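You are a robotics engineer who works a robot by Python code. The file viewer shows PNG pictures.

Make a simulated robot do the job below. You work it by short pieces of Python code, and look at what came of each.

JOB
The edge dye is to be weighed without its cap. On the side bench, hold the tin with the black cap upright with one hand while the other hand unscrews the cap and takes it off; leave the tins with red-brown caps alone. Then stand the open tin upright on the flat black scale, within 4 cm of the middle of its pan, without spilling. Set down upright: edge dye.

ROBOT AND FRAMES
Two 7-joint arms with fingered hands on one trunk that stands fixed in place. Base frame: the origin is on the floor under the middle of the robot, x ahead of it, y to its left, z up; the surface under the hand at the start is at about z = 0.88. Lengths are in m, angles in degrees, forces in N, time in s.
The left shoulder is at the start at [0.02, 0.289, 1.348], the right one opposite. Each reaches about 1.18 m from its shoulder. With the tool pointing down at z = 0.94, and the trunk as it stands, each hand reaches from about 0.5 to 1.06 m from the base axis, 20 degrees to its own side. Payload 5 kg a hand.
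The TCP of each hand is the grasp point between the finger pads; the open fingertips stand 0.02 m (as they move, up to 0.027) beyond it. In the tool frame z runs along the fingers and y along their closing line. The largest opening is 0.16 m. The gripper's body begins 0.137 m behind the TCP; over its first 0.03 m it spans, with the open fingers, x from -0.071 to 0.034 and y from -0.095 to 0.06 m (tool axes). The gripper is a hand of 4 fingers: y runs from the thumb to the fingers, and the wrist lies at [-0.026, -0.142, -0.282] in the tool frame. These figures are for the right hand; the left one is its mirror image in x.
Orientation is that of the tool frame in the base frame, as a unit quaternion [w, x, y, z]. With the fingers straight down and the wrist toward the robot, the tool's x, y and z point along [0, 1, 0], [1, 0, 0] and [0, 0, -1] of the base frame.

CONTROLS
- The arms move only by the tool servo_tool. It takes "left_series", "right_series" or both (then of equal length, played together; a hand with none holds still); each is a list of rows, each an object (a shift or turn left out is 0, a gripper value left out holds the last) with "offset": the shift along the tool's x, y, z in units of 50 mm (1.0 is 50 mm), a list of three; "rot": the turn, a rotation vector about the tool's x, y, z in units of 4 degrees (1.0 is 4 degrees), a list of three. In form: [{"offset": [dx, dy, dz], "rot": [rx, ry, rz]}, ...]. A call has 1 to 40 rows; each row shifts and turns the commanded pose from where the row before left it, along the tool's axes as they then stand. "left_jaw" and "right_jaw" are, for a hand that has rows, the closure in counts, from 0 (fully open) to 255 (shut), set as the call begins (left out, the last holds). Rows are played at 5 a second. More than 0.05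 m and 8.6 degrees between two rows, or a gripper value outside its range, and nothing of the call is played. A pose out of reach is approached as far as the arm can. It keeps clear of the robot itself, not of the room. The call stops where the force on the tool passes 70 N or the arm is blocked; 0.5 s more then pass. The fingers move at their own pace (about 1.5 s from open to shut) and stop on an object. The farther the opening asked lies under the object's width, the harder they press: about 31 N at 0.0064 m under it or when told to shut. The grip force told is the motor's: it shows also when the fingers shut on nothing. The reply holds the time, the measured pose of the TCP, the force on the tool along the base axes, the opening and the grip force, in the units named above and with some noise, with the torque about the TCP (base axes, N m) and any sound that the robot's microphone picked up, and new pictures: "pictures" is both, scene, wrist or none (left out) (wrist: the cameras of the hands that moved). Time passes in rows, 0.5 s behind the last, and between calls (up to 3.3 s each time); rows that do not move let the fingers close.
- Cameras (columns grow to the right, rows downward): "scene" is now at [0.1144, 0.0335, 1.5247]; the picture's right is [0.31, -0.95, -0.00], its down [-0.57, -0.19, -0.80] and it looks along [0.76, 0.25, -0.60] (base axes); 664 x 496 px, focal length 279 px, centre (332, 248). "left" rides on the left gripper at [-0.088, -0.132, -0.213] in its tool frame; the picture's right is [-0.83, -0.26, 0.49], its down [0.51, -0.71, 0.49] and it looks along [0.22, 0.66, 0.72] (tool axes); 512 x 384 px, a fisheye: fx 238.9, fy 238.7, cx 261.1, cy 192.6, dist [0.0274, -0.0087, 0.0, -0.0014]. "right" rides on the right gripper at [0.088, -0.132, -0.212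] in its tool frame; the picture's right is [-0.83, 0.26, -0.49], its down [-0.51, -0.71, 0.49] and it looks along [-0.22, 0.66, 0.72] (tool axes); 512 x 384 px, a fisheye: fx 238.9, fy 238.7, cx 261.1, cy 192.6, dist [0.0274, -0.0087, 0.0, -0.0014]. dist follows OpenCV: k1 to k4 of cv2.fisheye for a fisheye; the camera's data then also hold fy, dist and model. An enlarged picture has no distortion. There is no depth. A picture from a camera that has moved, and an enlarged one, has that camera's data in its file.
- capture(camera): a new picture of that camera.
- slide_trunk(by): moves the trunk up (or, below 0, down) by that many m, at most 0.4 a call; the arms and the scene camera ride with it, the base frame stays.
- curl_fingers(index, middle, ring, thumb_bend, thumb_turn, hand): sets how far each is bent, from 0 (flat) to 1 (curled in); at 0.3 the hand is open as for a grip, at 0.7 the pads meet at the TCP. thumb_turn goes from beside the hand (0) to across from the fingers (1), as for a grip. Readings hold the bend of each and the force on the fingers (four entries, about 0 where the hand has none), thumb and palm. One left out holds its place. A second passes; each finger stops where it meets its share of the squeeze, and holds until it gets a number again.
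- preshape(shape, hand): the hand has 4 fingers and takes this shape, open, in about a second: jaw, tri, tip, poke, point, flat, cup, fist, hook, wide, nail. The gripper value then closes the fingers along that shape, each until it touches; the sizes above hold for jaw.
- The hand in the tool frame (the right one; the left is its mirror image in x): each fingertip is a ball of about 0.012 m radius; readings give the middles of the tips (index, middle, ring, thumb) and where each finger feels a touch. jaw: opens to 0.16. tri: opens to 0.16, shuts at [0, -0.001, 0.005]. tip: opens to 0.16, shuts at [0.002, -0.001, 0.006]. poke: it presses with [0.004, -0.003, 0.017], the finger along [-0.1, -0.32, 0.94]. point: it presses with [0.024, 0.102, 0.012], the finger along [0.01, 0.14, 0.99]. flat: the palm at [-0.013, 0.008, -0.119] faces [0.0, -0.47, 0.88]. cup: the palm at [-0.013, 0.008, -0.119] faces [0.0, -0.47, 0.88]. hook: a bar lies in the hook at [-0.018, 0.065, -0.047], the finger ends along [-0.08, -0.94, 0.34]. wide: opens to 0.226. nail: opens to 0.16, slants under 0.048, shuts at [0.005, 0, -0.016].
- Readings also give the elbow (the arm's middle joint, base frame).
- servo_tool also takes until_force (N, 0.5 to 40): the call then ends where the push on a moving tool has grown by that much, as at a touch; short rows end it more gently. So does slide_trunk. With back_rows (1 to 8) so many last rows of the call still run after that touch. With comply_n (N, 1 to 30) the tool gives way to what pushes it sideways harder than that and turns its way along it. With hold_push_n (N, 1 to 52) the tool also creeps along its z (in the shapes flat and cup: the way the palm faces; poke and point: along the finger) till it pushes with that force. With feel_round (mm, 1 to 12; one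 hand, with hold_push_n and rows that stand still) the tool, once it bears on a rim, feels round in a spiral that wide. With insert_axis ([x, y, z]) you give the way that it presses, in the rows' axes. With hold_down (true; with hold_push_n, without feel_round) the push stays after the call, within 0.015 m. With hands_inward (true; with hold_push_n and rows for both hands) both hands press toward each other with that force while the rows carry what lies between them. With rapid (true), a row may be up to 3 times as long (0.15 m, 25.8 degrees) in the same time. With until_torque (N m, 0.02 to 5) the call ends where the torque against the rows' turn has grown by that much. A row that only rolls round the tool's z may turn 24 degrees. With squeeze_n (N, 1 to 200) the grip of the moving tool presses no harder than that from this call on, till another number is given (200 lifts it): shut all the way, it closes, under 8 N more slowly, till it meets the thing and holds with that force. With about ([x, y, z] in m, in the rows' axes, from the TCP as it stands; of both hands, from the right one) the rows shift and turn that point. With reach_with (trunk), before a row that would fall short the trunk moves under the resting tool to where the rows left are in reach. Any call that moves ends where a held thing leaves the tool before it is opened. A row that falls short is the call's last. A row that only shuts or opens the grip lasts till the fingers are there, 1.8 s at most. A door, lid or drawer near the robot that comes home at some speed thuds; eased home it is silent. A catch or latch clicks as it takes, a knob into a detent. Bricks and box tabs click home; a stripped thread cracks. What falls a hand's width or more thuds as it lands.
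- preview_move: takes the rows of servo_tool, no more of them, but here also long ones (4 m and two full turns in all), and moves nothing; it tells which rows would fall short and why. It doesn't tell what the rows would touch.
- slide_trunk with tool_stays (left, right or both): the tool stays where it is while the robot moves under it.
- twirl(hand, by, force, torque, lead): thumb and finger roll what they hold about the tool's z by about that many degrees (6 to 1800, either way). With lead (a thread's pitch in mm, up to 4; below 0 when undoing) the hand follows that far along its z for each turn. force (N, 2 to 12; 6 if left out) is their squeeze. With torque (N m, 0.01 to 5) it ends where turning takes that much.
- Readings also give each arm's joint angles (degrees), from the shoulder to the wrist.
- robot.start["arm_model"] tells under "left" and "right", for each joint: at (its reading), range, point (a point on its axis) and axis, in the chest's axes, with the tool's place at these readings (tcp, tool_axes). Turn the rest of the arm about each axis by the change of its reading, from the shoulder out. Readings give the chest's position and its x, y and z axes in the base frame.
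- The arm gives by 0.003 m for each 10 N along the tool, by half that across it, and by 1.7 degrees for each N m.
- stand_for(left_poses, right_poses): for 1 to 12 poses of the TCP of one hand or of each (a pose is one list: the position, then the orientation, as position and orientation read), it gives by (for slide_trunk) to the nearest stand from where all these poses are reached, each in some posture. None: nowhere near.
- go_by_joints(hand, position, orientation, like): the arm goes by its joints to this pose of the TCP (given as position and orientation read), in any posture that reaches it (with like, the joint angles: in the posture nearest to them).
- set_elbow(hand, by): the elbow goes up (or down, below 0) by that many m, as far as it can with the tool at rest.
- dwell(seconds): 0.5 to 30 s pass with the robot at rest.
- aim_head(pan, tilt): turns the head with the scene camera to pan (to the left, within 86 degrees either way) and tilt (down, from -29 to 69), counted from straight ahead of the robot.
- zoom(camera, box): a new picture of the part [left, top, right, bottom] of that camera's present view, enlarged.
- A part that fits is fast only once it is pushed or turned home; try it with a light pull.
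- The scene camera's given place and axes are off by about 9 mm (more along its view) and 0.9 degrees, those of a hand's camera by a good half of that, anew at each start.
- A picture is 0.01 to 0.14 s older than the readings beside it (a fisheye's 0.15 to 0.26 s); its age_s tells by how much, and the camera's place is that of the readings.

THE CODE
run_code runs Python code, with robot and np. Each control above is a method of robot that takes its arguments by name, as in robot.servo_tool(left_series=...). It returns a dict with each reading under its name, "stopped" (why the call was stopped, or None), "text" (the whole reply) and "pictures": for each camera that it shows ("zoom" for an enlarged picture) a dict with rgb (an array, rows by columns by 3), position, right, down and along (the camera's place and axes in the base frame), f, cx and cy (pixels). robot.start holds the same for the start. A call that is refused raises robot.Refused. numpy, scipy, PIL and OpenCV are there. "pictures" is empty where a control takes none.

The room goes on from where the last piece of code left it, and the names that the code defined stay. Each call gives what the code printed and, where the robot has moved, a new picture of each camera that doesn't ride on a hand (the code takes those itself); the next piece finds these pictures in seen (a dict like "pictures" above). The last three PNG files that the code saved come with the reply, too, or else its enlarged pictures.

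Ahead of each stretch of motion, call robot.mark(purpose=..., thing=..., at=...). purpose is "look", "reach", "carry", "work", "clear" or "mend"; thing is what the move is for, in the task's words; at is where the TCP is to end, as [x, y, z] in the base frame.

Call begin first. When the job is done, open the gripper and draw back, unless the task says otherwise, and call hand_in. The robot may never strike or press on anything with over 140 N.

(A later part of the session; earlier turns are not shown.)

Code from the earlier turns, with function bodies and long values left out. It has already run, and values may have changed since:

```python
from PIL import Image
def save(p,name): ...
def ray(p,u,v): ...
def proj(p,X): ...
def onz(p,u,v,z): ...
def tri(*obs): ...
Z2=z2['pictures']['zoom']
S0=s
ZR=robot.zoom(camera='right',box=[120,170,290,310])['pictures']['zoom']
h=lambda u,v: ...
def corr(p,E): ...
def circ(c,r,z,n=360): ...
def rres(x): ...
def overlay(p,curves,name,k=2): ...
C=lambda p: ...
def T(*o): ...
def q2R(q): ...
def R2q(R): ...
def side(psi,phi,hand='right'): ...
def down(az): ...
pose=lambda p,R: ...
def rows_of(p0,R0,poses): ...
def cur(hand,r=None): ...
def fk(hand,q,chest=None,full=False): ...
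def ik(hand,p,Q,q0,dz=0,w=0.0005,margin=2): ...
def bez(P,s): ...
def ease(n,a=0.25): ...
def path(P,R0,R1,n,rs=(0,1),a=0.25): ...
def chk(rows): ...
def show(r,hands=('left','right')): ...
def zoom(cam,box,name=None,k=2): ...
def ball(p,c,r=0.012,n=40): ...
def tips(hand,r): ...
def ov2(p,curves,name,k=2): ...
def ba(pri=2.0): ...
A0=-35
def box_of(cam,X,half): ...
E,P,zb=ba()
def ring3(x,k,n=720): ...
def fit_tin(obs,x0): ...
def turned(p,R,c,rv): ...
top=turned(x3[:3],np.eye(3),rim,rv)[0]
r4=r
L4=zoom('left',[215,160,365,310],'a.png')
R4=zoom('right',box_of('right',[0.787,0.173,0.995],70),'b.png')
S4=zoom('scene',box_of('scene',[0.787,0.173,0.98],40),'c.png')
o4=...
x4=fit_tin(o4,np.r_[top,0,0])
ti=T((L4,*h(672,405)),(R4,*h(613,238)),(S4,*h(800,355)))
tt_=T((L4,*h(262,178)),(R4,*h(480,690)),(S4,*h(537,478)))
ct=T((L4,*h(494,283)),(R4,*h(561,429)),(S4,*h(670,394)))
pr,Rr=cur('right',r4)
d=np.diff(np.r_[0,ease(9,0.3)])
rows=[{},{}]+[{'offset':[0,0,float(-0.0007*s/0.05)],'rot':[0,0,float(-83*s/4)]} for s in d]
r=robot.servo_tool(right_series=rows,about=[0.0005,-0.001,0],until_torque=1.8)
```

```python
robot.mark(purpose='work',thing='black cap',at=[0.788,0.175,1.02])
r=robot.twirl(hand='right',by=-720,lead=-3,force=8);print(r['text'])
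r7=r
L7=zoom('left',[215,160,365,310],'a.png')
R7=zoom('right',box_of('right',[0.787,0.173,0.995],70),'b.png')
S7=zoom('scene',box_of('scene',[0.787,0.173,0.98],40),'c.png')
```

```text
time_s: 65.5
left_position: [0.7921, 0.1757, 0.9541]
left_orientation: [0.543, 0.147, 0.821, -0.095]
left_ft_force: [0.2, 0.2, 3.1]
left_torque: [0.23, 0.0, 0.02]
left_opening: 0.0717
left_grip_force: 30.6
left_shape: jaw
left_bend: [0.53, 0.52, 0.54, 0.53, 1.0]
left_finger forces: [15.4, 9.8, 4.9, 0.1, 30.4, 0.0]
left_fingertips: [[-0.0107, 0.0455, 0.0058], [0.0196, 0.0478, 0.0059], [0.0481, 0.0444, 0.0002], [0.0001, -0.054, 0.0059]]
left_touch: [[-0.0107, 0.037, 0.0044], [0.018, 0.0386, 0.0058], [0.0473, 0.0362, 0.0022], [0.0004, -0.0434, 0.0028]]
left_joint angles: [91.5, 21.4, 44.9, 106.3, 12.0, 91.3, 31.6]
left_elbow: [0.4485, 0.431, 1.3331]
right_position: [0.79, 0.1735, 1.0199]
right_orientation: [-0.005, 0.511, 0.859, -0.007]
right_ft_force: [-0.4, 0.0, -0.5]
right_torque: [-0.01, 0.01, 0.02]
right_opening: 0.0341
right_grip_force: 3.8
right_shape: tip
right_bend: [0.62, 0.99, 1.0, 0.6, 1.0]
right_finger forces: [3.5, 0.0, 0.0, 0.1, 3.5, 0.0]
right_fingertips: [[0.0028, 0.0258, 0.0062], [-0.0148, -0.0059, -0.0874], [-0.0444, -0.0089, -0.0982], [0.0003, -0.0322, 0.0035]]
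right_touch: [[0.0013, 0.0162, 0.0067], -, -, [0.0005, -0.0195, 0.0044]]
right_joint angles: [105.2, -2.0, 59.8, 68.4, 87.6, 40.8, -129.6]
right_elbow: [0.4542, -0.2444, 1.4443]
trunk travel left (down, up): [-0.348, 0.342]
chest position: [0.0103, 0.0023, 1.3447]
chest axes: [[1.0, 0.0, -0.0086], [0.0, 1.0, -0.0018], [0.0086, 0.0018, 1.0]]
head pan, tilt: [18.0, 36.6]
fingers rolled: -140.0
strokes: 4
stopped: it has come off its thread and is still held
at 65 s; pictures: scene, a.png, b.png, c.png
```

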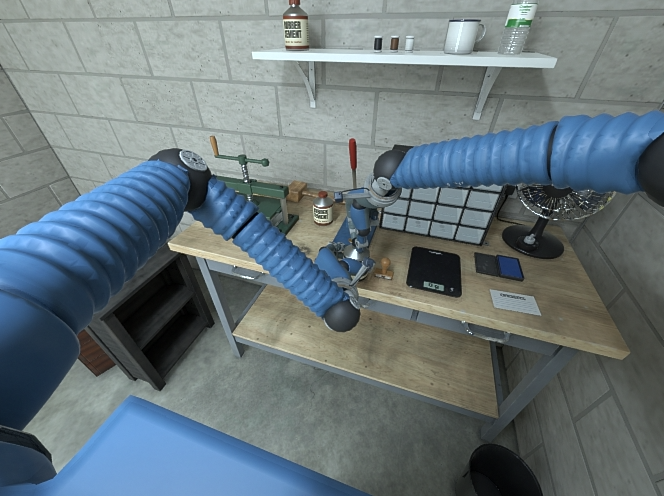

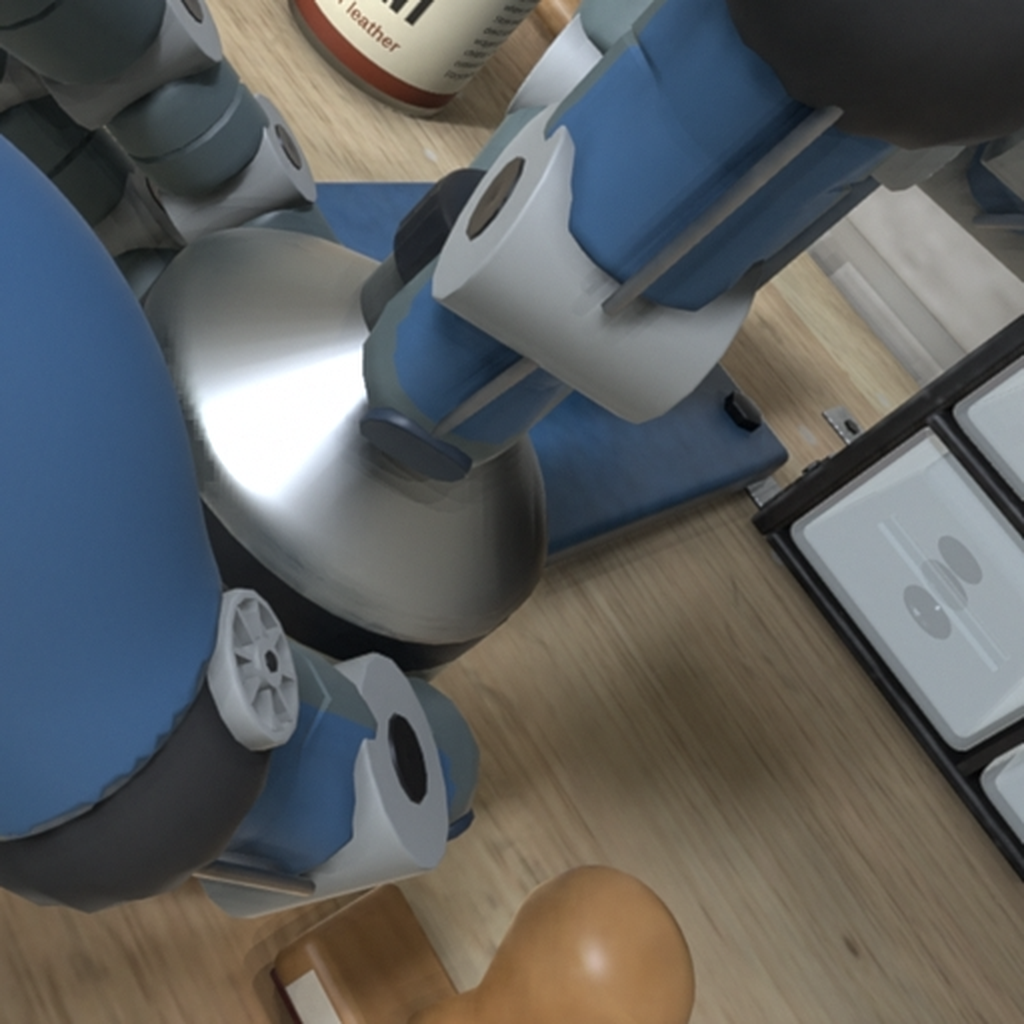

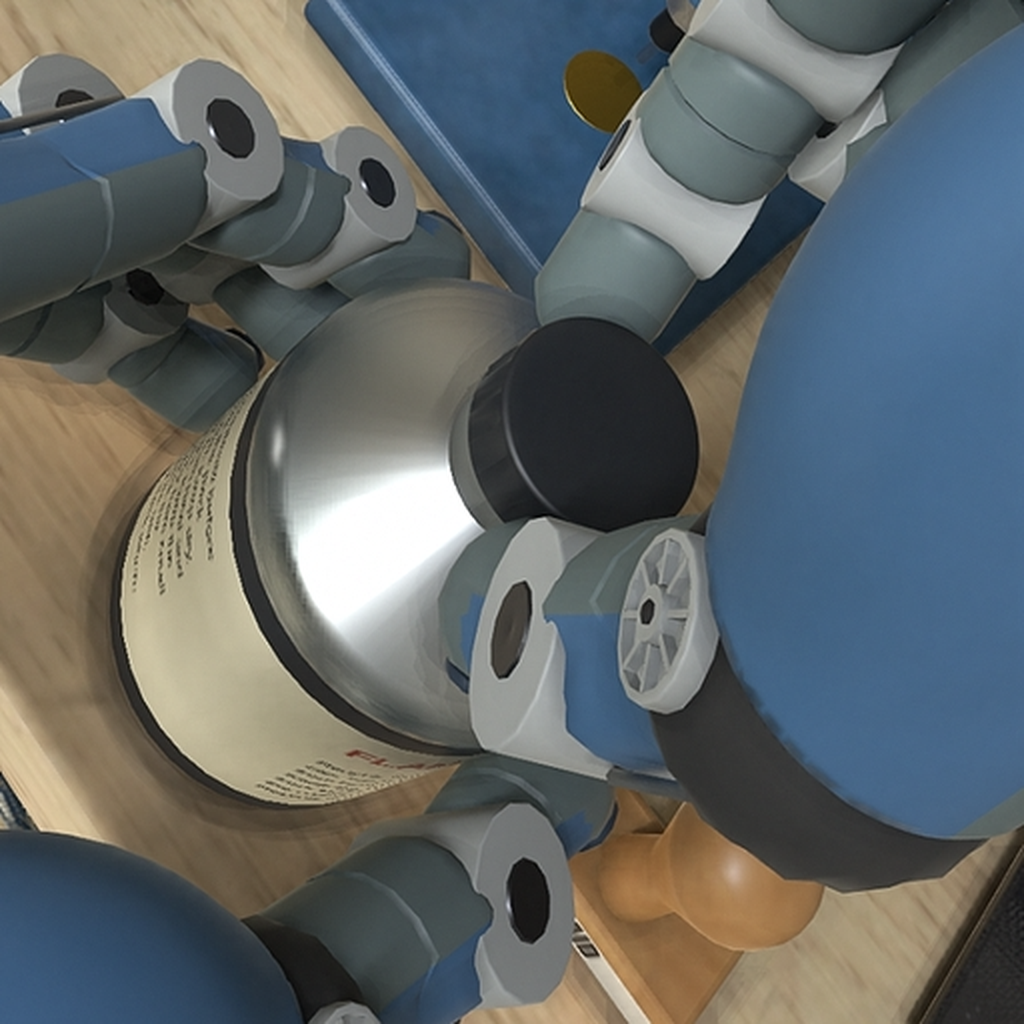

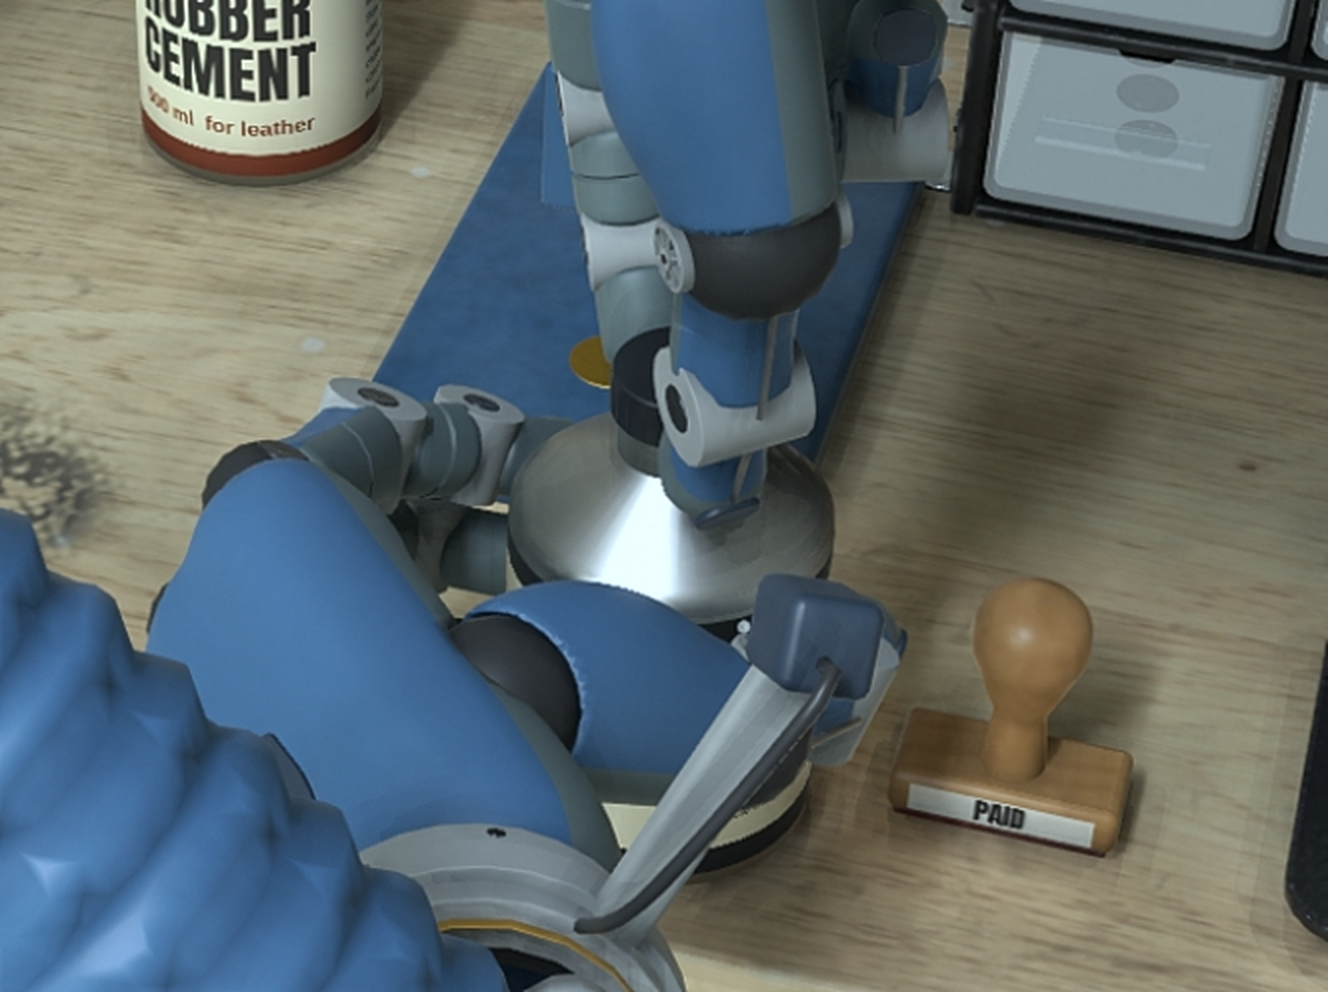

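```python
S8=zoom('scene',[370,225,560,345])
sc=[onz(C(ZR),u,v,0.896) for u,v in [(322,90),(473,172),(408,392),(211,300)]]
sc2=[onz(C(Z2),u,v,0.896) for u,v in [(176,150),(375,188),(381,366),(147,314)]]
print(np.round(sc,3),np.round(sc2,3),np.mean(sc+sc2,0).round(4),P['d1'],P['d2'],P['T'],P['card1'],P['card2'],zb)
print('ink pad',[onz(C(Z2),u,v,0.89).round(3) for u,v in [(432,178),(438,260)]])
capxy=np.array([0.83,-0.212]); scxy=np.array([0.888,-0.081])
overlay(S8,[circ(capxy,0.0186,zb,30),circ(scxy,0.0425,0.896,50)],'a.png')
pr,Rr=cur('right',r7)
up=pr+[0,0,0.03]
cd=np.r_[capxy,0.912]
rp=path([up,up+[0,0,0.05],up+[0.0,-0.12,0.03],cd+[0,0.08,0.14],cd+[0,0,0.12],cd],Rr,down(0),18,rs=(0.1,0.85),a=0.3)
print(np.round([p for p,_ in rp],3))
rr=rows_of(pr,Rr,[(up,Rr)]+rp);print(chk(rr),robot.preview_move(right_series=rr)['text'])
```

```text
[[ 0.985  0.007  0.896]
 [ 0.992 -0.166  0.896]
 [ 0.772 -0.165  0.896]
 [ 0.77   0.001  0.896]] [[ 0.986  0.005  0.896]
 [ 0.985 -0.166  0.896]
 [ 0.769 -0.164  0.896]
 [ 0.768  0.005  0.896]] [ 0.8785 -0.0803  0.896 ] [ 0.80527717 -0.049774    0.8971289 ] [ 0.8066103  -0.1105685   0.89581527] [ 0.79463048 -0.13541275  0.89823137] [ 0.85187151 -0.25490162  0.87900639] [ 0.77683196 -0.26013723  0.87899045] 0.8789892394566563
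ink pad [array([ 1.024, -0.216,  0.89 ]), array([ 0.911, -0.214,  0.89 ])]
[[ 0.79   0.173  1.053]
 [ 0.79   0.169  1.063]
 [ 0.791  0.154  1.072]
 [ 0.792  0.13   1.077]
 [ 0.795  0.099  1.077]
 [ 0.799  0.061  1.075]
 [ 0.803  0.024  1.07 ]
 [ 0.808 -0.014  1.064]
 [ 0.812 -0.051  1.056]
 [ 0.817 -0.087  1.047]
 [ 0.821 -0.122  1.034]
 [ 0.825 -0.156  1.017]
 [ 0.828 -0.185  0.994]
 [ 0.83  -0.202  0.967]
 [ 0.83  -0.209  0.943]
 [ 0.83  -0.212  0.926]
 [ 0.83  -0.212  0.916]
 [ 0.83  -0.212  0.912]]
(np.float64(38.0), np.float64(3.0)) every row is in reach
right fingertips at the last pose, as now bent (base frame): [[0.856, -0.209, 0.906], [0.824, -0.226, 0.999], [0.821, -0.256, 1.01], [0.798, -0.211, 0.908]]
at 65 s; pictures: scene, a.png
```

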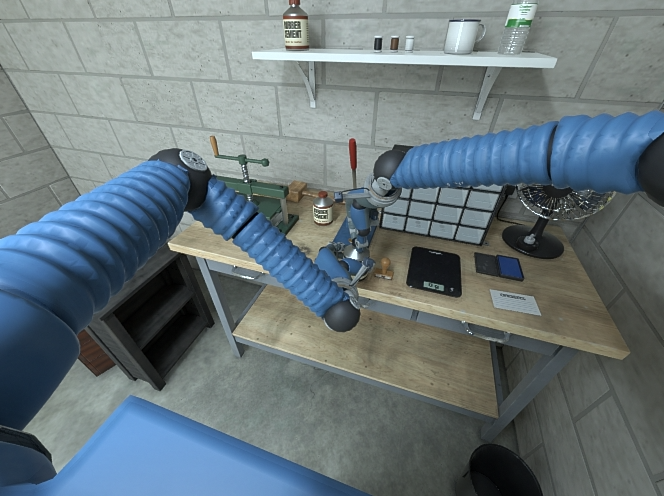

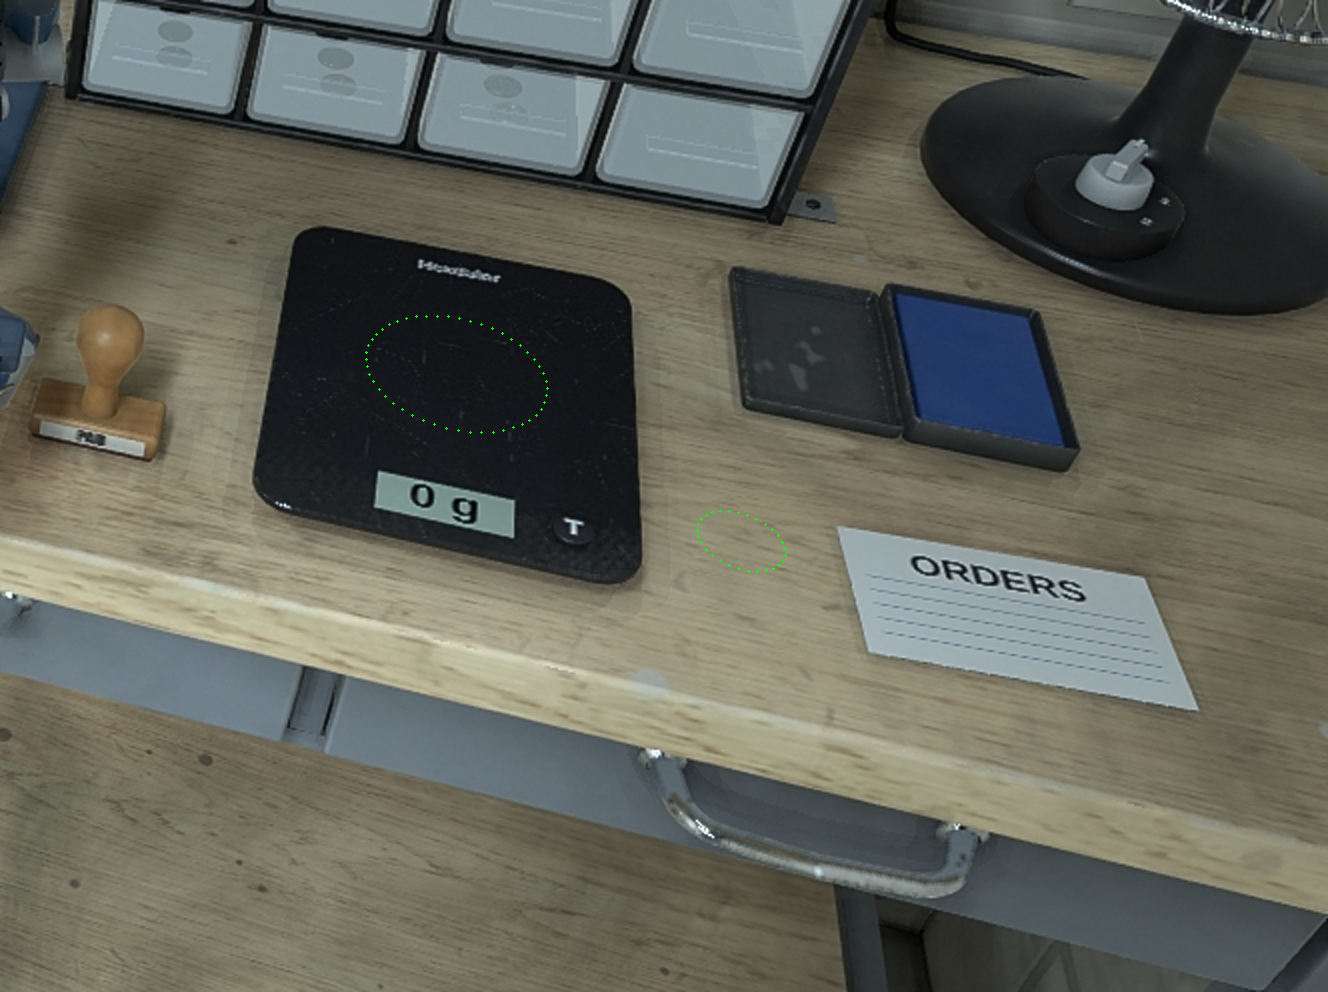

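```python
robot.mark(purpose='carry',thing='black cap',at=[float(capxy[0]),float(capxy[1]),0.898])
lift=[(pr+[0,0,0.025*s],Rr) for s in (0.2,0.4,0.6,0.8,1.0)]
r=robot.servo_tool(right_series=rows_of(pr,Rr,lift),right_jaw=255,squeeze_n=8,until_force=6);show(r)
if r['stopped'] is None and r['right_opening']>0.025:
    up=lift[-1][0]
    rp=path([up,up+[0,0,0.055],up+[0.0,-0.12,0.035],cd+[0,0.08,0.14],cd+[0,0,0.12],cd],Rr,down(0),18,rs=(0.1,0.85),a=0.3)
    r=robot.servo_tool(right_series=rows_of(up,Rr,rp));show(r)
r9=r
L9=zoom('left',[215,160,365,310],'a.png')
R9=zoom('right',box_of('right',np.r_[capxy,0.9],70),'b.png')
S9=zoom('scene',box_of('scene',np.r_[capxy,0.9],35),'c.png')
```

```text
t 66.9 stopped None
   left_position [0.7921, 0.1757, 0.9541]
   left_orientation [0.543, 0.146, 0.821, -0.096]
   left_ft_force [-0.6, 0.0, 3.5]
   left_torque [0.21, 0.06, 0.0]
   left_opening 0.0717
   left_grip_force 31.0
   left_shape jaw
   left_bend [0.53, 0.52, 0.54, 0.53, 1.0]
   left_finger forces [15.3, 10.1, 4.8, 0.1, 30.2, 0.0]
   left_fingertips [[-0.0107, 0.0455, 0.0058], [0.0196, 0.0478, 0.0059], [0.0481, 0.0444, 0.0002], [0.0001, -0.054, 0.0059]]
   left_touch [[-0.0094, 0.0371, 0.0043], [0.0197, 0.0388, 0.0056], [0.0468, 0.0366, 0.002], [0.0, -0.0437, 0.0026]]
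   left_joint angles [91.5, 21.4, 44.9, 106.3, 12.0, 91.2, 31.6]
   left_elbow [0.4485, 0.431, 1.3331]
   right_position [0.7903, 0.1723, 1.0458]
   right_orientation [-0.005, 0.512, 0.859, -0.007]
   right_ft_force [-0.6, 0.9, -0.6]
   right_torque [-0.02, -0.03, -0.01]
   right_opening 0.0341
   right_grip_force 4.0
   right_shape tip
   right_bend [0.62, 0.99, 1.0, 0.6, 1.0]
   right_finger forces [3.4, 0.0, 0.0, 0.0, 3.5, 0.0]
   right_fingertips [[0.0028, 0.0258, 0.0062], [-0.0148, -0.0059, -0.0874], [-0.0444, -0.0089, -0.0982], [0.0003, -0.0322, 0.0035]]
   right_touch [[0.0013, 0.0158, 0.0055], None, None, [0.0004, -0.0207, 0.0038]]
   right_joint angles [106.8, -1.4, 61.0, 68.9, 89.1, 42.2, -130.8]
   right_elbow [0.4523, -0.2482, 1.4588]
   right joints allow a turn about the tool's z of [60.0, -20.0]
   chest position [0.0103, 0.0022, 1.3447]
t 71.8 stopped None
   left_position [0.7921, 0.1751, 0.954]
   left_orientation [0.542, 0.147, 0.822, -0.094]
   left_ft_force [0.1, 0.8, 3.9]
   left_torque [0.22, 0.04, 0.01]
   left_opening 0.0717
   left_grip_force 31.2
   left_shape jaw
   left_bend [0.53, 0.52, 0.54, 0.53, 1.0]
   left_finger forces [15.7, 10.3, 5.2, 0.0, 30.1, 0.0]
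   left_fingertips [[-0.0107, 0.0455, 0.0058], [0.0196, 0.0478, 0.0059], [0.0481, 0.0444, 0.0002], [0.0001, -0.054, 0.0059]]
   left_touch [[-0.0097, 0.0373, 0.0041], [0.0188, 0.0386, 0.0062], [0.0472, 0.0353, 0.0022], [-0.0004, -0.0439, 0.0026]]
   left_joint angles [91.4, 21.5, 44.8, 106.3, 11.9, 91.2, 31.7]
   left_elbow [0.4485, 0.431, 1.3331]
   right_position [0.8297, -0.211, 0.9116]
   right_orientation [0.0, 0.707, 0.707, 0.0]
   right_ft_force [-0.9, 0.0, 0.0]
   right_torque [0.02, 0.0, 0.01]
   right_opening 0.0309
   right_grip_force 8.5
   right_shape tip
   right_bend [0.62, 1.0, 1.0, 0.61, 1.0]
   right_finger forces [7.4, 0.0, 0.0, 0.1, 7.6, 0.0]
   right_fingertips [[0.0022, 0.026, 0.0068], [-0.0152, -0.0032, -0.0914], [-0.0448, -0.0066, -0.1025], [-0.0006, -0.0316, 0.0035]]
   right_touch [[0.0011, 0.0158, 0.0068], None, None, [0.001, -0.0203, 0.0043]]
   right_joint angles [105.3, 26.7, 44.9, 86.3, 61.7, 37.2, -97.6]
   right_elbow [0.4214, -0.4686, 1.4303]
   right joints allow a turn about the tool's z of [100.0, -20.0]
   chest position [0.0117, -0.0008, 1.3463]
at 72 s; pictures: scene, a.png, b.png, c.png
```

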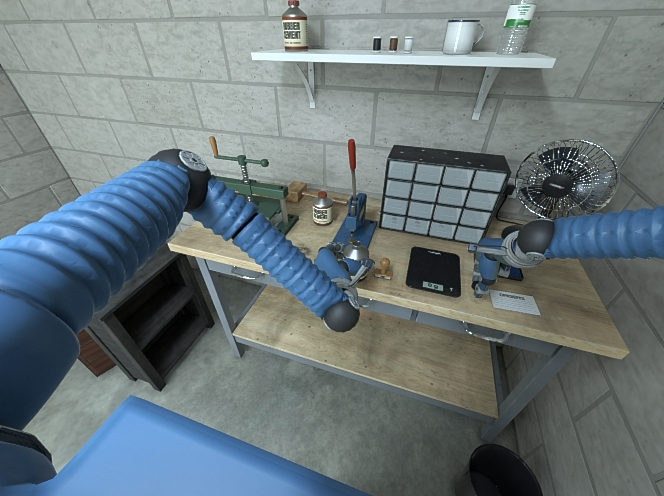

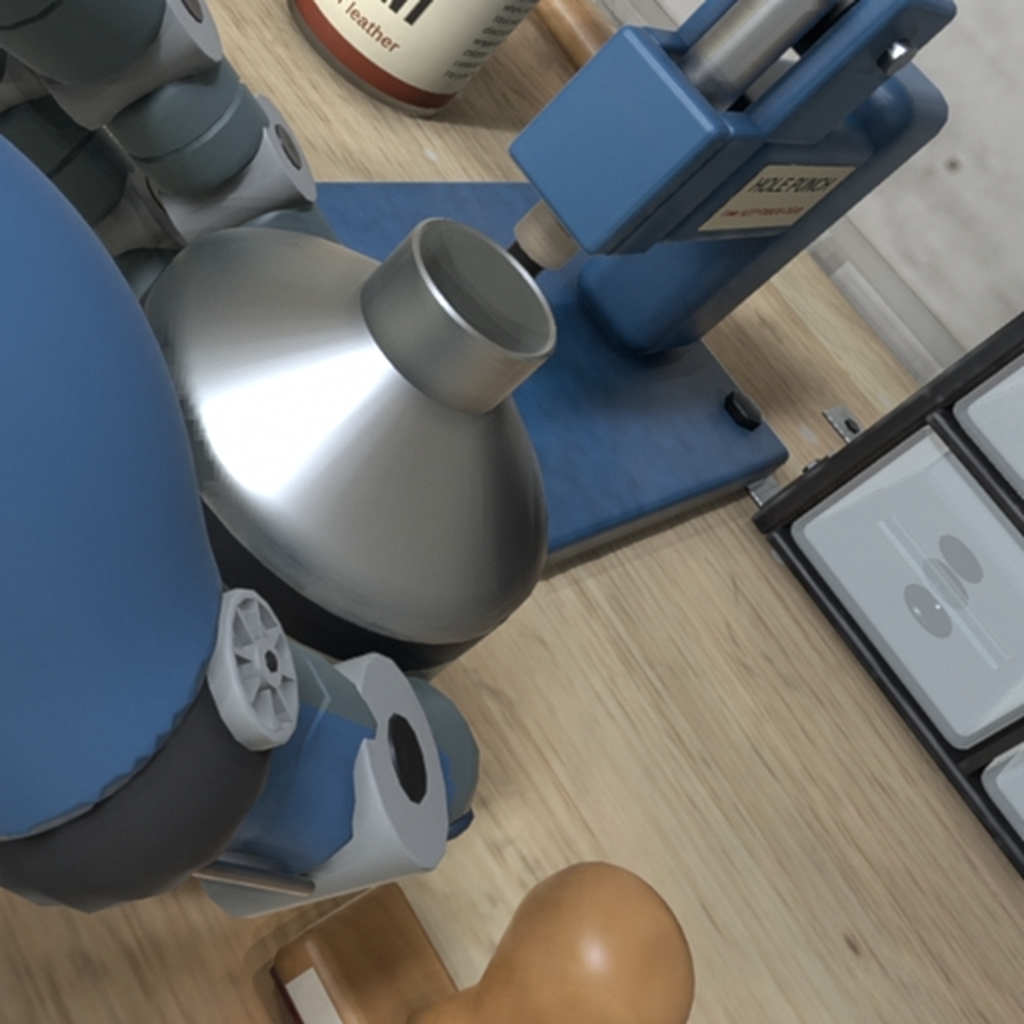

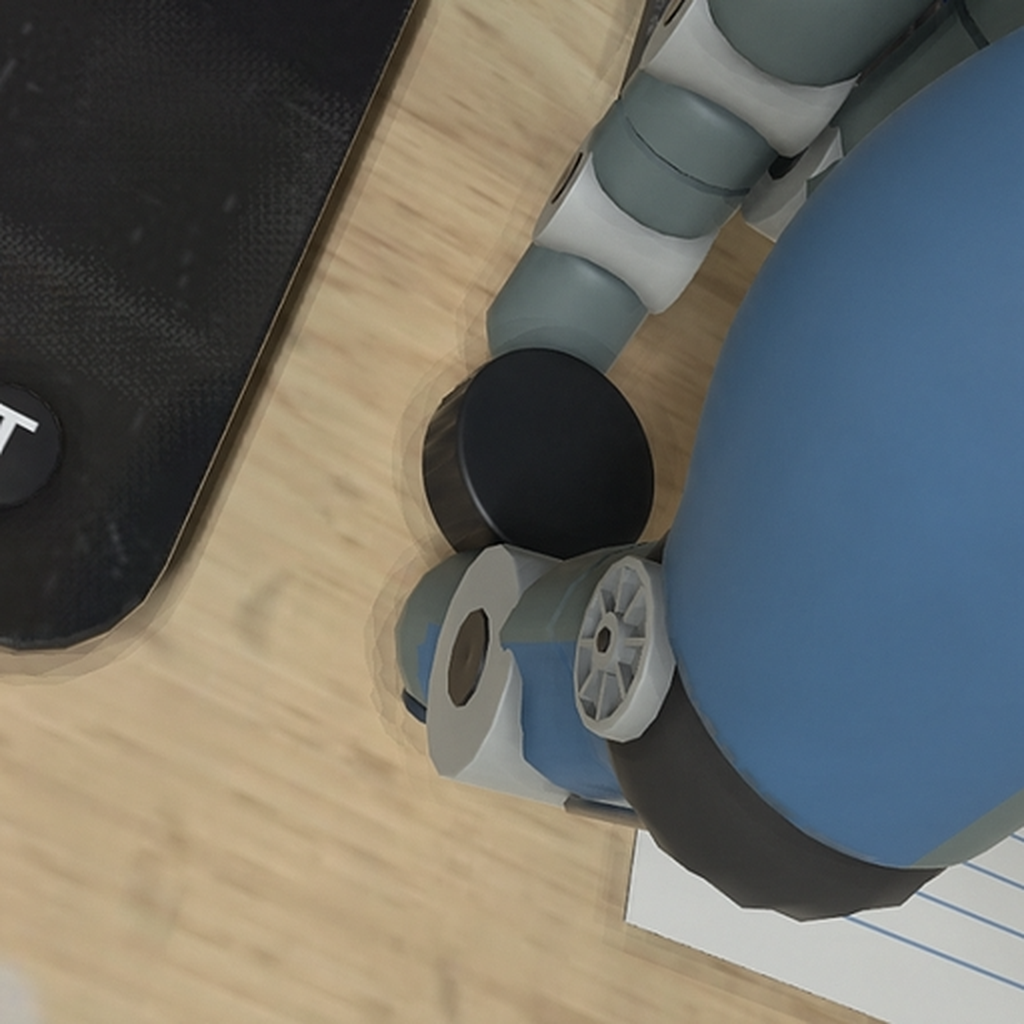

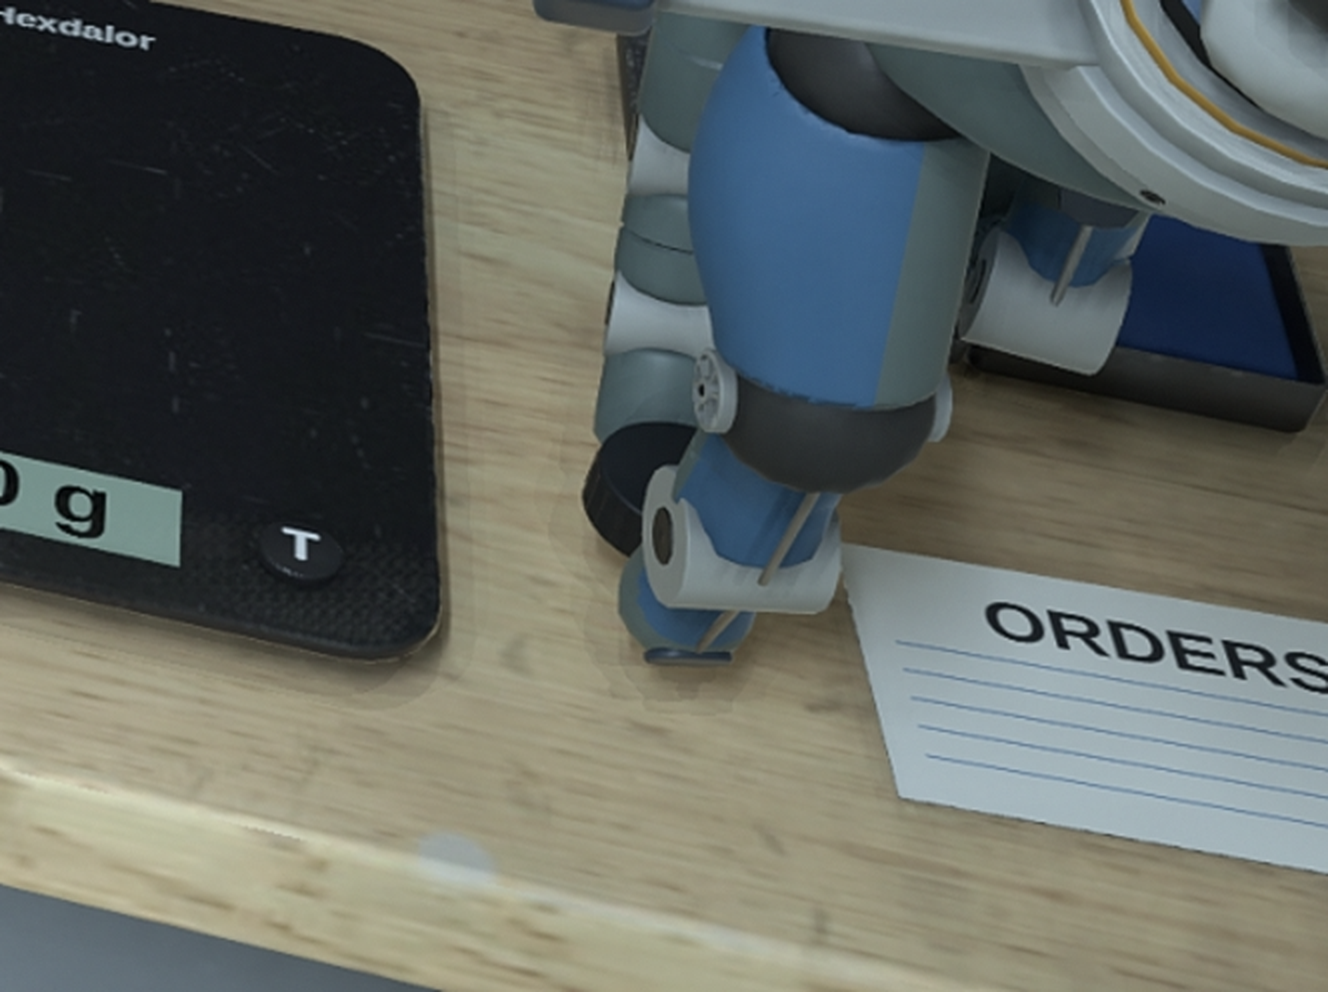

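```python
rows=[{'offset':[0,0,v/50]} for v in (4,4,2.5,2,2,2,2,2)]
r=robot.servo_tool(right_series=rows,until_force=2.5);show(r,('right',))
r10=r
R10=zoom('right',box_of('right',np.r_[capxy,0.89],60),'b.png')
```

```text
t 73.4 stopped stopped in row 6 (right hand): the force on the tool changed by as much as was asked; the commanded pose now lies on the row's line, as far along as the tool got
   right_position [0.8294, -0.2111, 0.9024]
   right_orientation [0.001, 0.707, 0.707, 0.001]
   right_ft_force [-0.2, -0.3, 0.0]
   right_torque [0.04, -0.07, 0.01]
   right_opening 0.0306
   right_grip_force 4.9
   right_shape tip
   right_bend [0.62, 0.99, 1.0, 0.61, 1.0]
   right_finger forces [5.0, 0.0, 0.1, 0.1, 4.6, 0.1]
   right_fingertips [[0.0022, 0.026, 0.0068], [-0.0147, -0.0044, -0.0895], [-0.0451, -0.0079, -0.0998], [-0.0004, -0.0324, 0.0051]]
   right_touch [[0.0022, 0.0171, 0.0082], None, None, [0.0011, -0.0209, 0.0044]]
   right_joint angles [104.5, 26.5, 44.7, 85.9, 60.6, 36.7, -96.6]
   right_elbow [0.4227, -0.4643, 1.4242]
   right joints allow a turn about the tool's z of [100.0, -20.0]
   chest position [0.0119, -0.0008, 1.3463]
   stopped in row 6 (right hand) the force on the tool changed by as much as was asked; the commanded pose now lies on the row's line, as far along as the tool got
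at 73 s; pictures: scene, b.png
```

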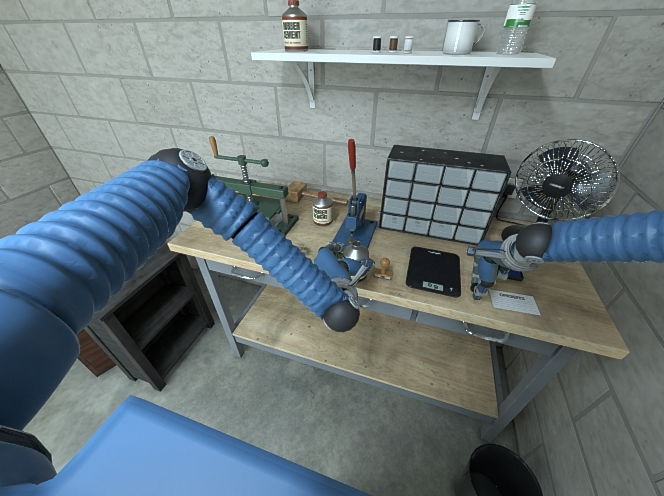

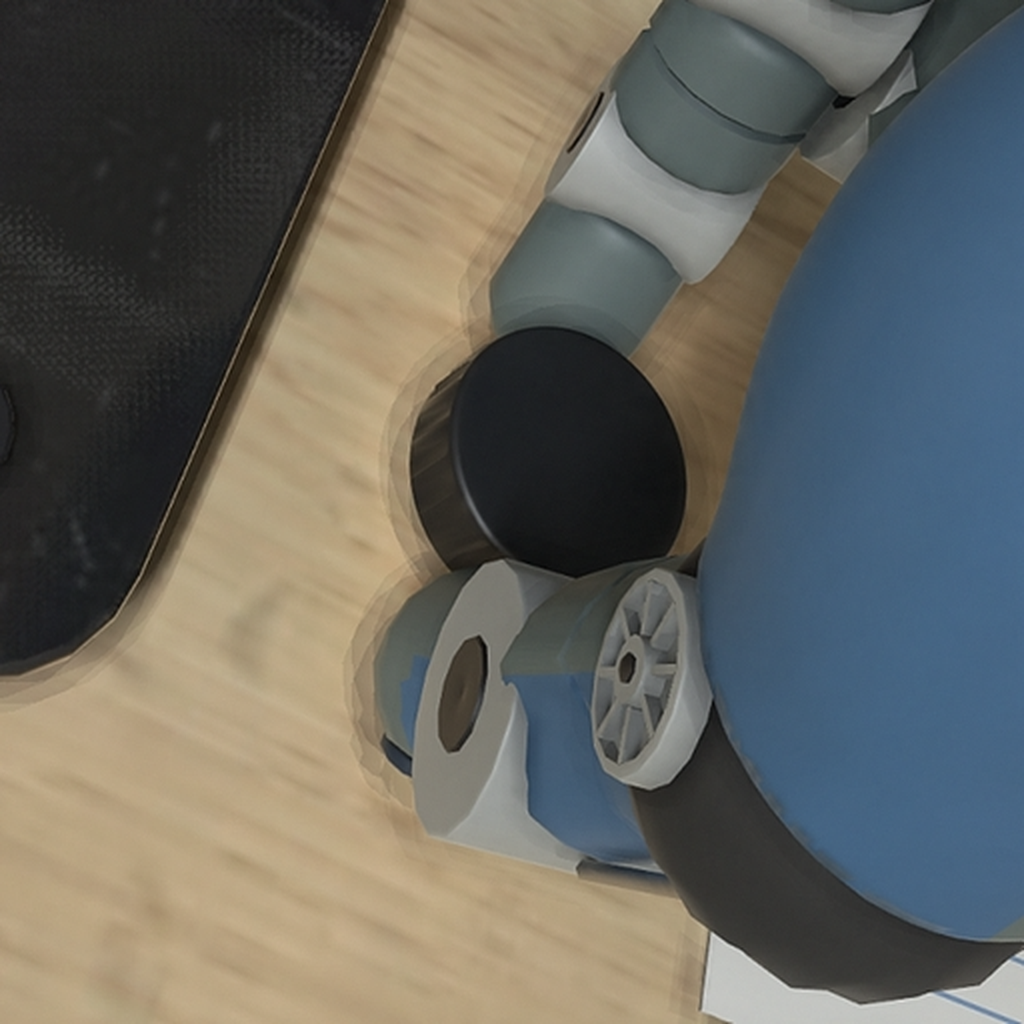

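```python
rhome=np.array([0.68,-0.40,1.10])
robot.mark(purpose='clear',thing='black cap',at=[float(v) for v in rhome])
r=robot.servo_tool(right_series=[{'offset':[0,0,0.0015/0.05]},{},{}],right_jaw=160);show(r,('right',))
pr,Rr=cur('right',r);Rr=down(0)
rp=path([pr,pr+[0,0,0.13],rhome+[0.08,0.1,0],rhome],Rr,Rr,11,a=0.35)
r=robot.servo_tool(right_series=rows_of(pr,Rr,rp),right_jaw=100);show(r)
r11=r
S11=zoom('scene',[370,225,560,345],'a.png')
```

```text
t 74.5 stopped None
   right_position [0.83, -0.2116, 0.9001]
   right_orientation [0.0, 0.707, 0.707, 0.002]
   right_ft_force [0.8, -0.5, 2.4]
   right_mean force [-0.75, 0.09, 2.55]
   right_torque [0.03, 0.18, 0.01]
   right_opening 0.0627
   right_grip_force 0.1
   right_shape tip
   right_bend [0.52, 0.96, 0.97, 0.57, 1.0]
   right_finger forces [0.1, 0.1, 0.0, 0.0, 3.1, 0.0]
   right_fingertips [[-0.0009, 0.0472, 0.0061], [-0.0145, -0.0072, -0.0806], [-0.045, -0.0109, -0.0911], [0.0002, -0.0439, 0.0049]]
   right_touch [None, None, None, [0.0055, -0.0504, 0.0204]]
   right_joint angles [104.4, 26.4, 44.7, 85.8, 60.5, 36.7, -96.5]
   right_elbow [0.4255, -0.4666, 1.4261]
   right joints allow a turn about the tool's z of [100.0, -20.0]
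   chest position [0.0117, -0.0006, 1.3464]
t 76.6 stopped stopped in row 9 (right hand): the arm was blocked (forearm on something outside); the commanded pose is now the measured one
   left_position [0.7919, 0.1739, 0.9539]
   left_orientation [0.542, 0.148, 0.822, -0.095]
   left_ft_force [0.3, -0.5, -1.5]
   left_torque [0.04, 0.14, 0.01]
   left_opening 0.0717
   left_grip_force 30.7
   left_shape jaw
   left_bend [0.53, 0.52, 0.54, 0.53, 1.0]
   left_finger forces [15.8, 9.6, 4.4, 0.0, 29.8, 0.1]
   left_fingertips [[-0.0107, 0.0455, 0.0058], [0.0196, 0.0478, 0.0059], [0.0481, 0.0444, 0.0002], [-0.0006, -0.0544, 0.0046]]
   left_touch [[-0.0096, 0.0369, 0.0047], [0.0196, 0.0395, 0.0064], [0.0459, 0.0363, 0.0022], [-0.0004, -0.044, 0.003]]
   left_joint angles [91.5, 21.3, 44.8, 106.2, 12.1, 91.0, 31.5]
   left_elbow [0.4455, 0.4289, 1.3341]
   right_position [0.7597, -0.2991, 1.0722]
   right_orientation [0.01, 0.704, 0.71, 0.011]
   right_ft_force [-0.3, -0.4, 0.2]
   right_torque [0.0, 0.03, 0.01]
   right_opening 0.0967
   right_grip_force 0.0
   right_shape tip
   right_bend [0.45, 0.93, 0.95, 0.46, 0.99]
   right_finger forces [0.0, 0.1, 0.0, 0.0, 0.0, 0.0]
   right_fingertips [[0.0001, 0.0612, 0.0057], [-0.0165, -0.006, -0.0735], [-0.0445, -0.0106, -0.0867], [0.0002, -0.0623, 0.0044]]
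   right_joint angles [125.7, 43.2, 41.7, 105.0, 69.4, 42.4, -108.3]
   right_elbow [0.31, -0.5805, 1.5276]
   right joints allow a turn about the tool's z of [150.0, -20.0]
   the right forearm leant on something, up to 90 N 
   chest position [0.0121, 0.0043, 1.3463]
   hardest press of base, trunk or arm so far 49 N
   stops so far 1
   stopped in row 9 (right hand) the arm was blocked (forearm on something outside); the commanded pose is now the measured one
at 77 s; hardest press of base, trunk or arm so far: 49 N; pictures: scene, a.png
```

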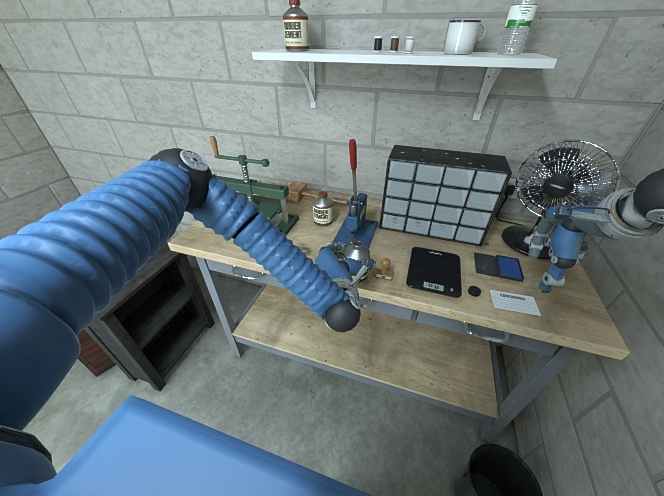

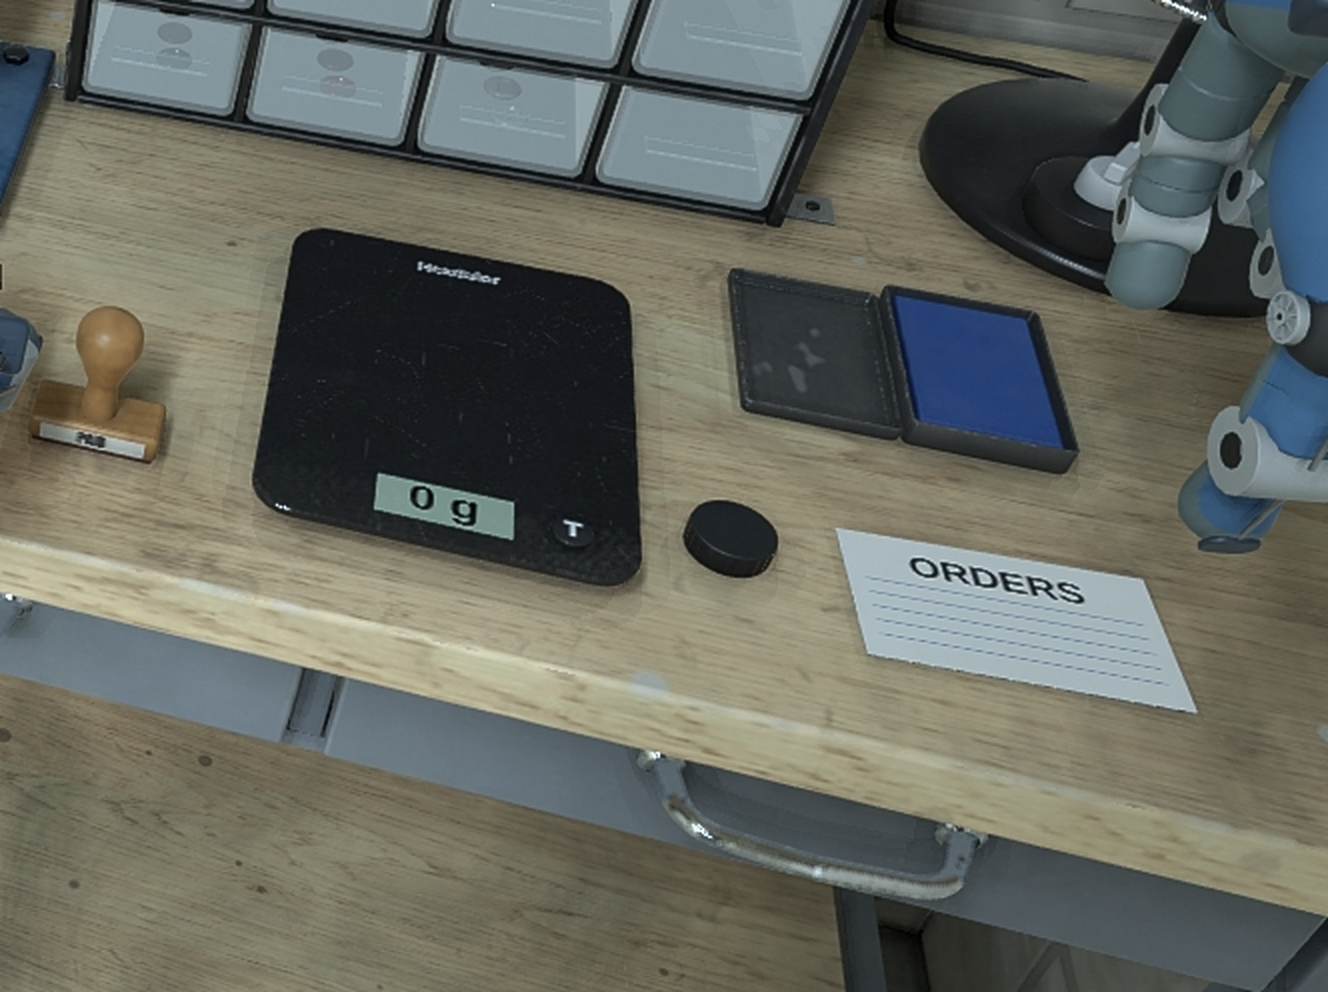

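```python
robot.mark(purpose='mend',thing='right elbow, off what it touched',at=[float(v) for v in r11['right_position']])
r=robot.set_elbow(hand='right',by=0.09);show(r)
r12=r
print('bench right edge',onz(C(S0),628,352,zb).round(3),onz(C(S0),566,238,zb).round(3))
print('wall foot',onz(C(S0),512,417,0).round(3),onz(C(S0),523,470,0).round(3))
R12=robot.capture(camera='right')['pictures']['right'];R12['cam']='right';Image.fromarray(R12['rgb']).resize((1024,768)).save('a.png')
S12=zoom('scene',[440,200,664,496],'b.png')
```

```text
t 78.0 stopped None
   left_position [0.791, 0.174, 0.9553]
   left_orientation [0.542, 0.148, 0.822, -0.094]
   left_ft_force [-0.6, 0.5, -1.5]
   left_torque [0.03, 0.01, 0.02]
   left_opening 0.0717
   left_grip_force 30.4
   left_shape jaw
   left_bend [0.53, 0.52, 0.54, 0.53, 1.0]
   left_finger forces [15.8, 9.7, 4.4, 0.0, 29.7, 0.1]
   left_fingertips [[-0.0107, 0.0455, 0.0058], [0.0196, 0.0478, 0.0059], [0.0481, 0.0444, 0.0002], [-0.0006, -0.0544, 0.0046]]
   left_touch [[-0.0104, 0.037, 0.004], [0.0194, 0.0387, 0.0064], [0.0465, 0.0361, 0.0021], [0.0004, -0.0442, 0.0026]]
   left_joint angles [91.5, 21.4, 44.7, 106.3, 11.9, 91.0, 31.6]
   left_elbow [0.4494, 0.4291, 1.334]
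   right_position [0.7599, -0.3005, 1.0718]
   right_orientation [0.007, 0.705, 0.709, 0.011]
   right_ft_force [-0.6, 0.4, 0.2]
   right_torque [0.03, -0.02, -0.06]
   right_opening 0.0967
   right_grip_force 0.1
   right_shape tip
   right_bend [0.45, 0.93, 0.95, 0.46, 0.99]
   right_finger forces [0.0, 0.0, 0.0, 0.0, 0.1, 0.0]
   right_fingertips [[0.0001, 0.0612, 0.0057], [-0.0165, -0.006, -0.0735], [-0.0445, -0.0106, -0.0867], [0.0002, -0.0623, 0.0044]]
   right_joint angles [136.8, 27.9, 20.2, 104.7, 74.2, 24.1, -98.0]
   right_elbow [0.3181, -0.488, 1.6145]
   the right forearm leant on something, up to 17 N 
   chest position [0.0118, -0.0007, 1.3474]
   hardest press of base, trunk or arm so far 49 N
   stops so far 1
bench right edge [ 0.726 -0.573  0.879] [ 1.256 -0.575  0.879]
wall foot [ 0.936 -0.644  0.   ] [ 0.713 -0.655  0.   ]
at 78 s; hardest press of base, trunk or arm so far: 49 N; pictures: scene, a.png, b.png
```

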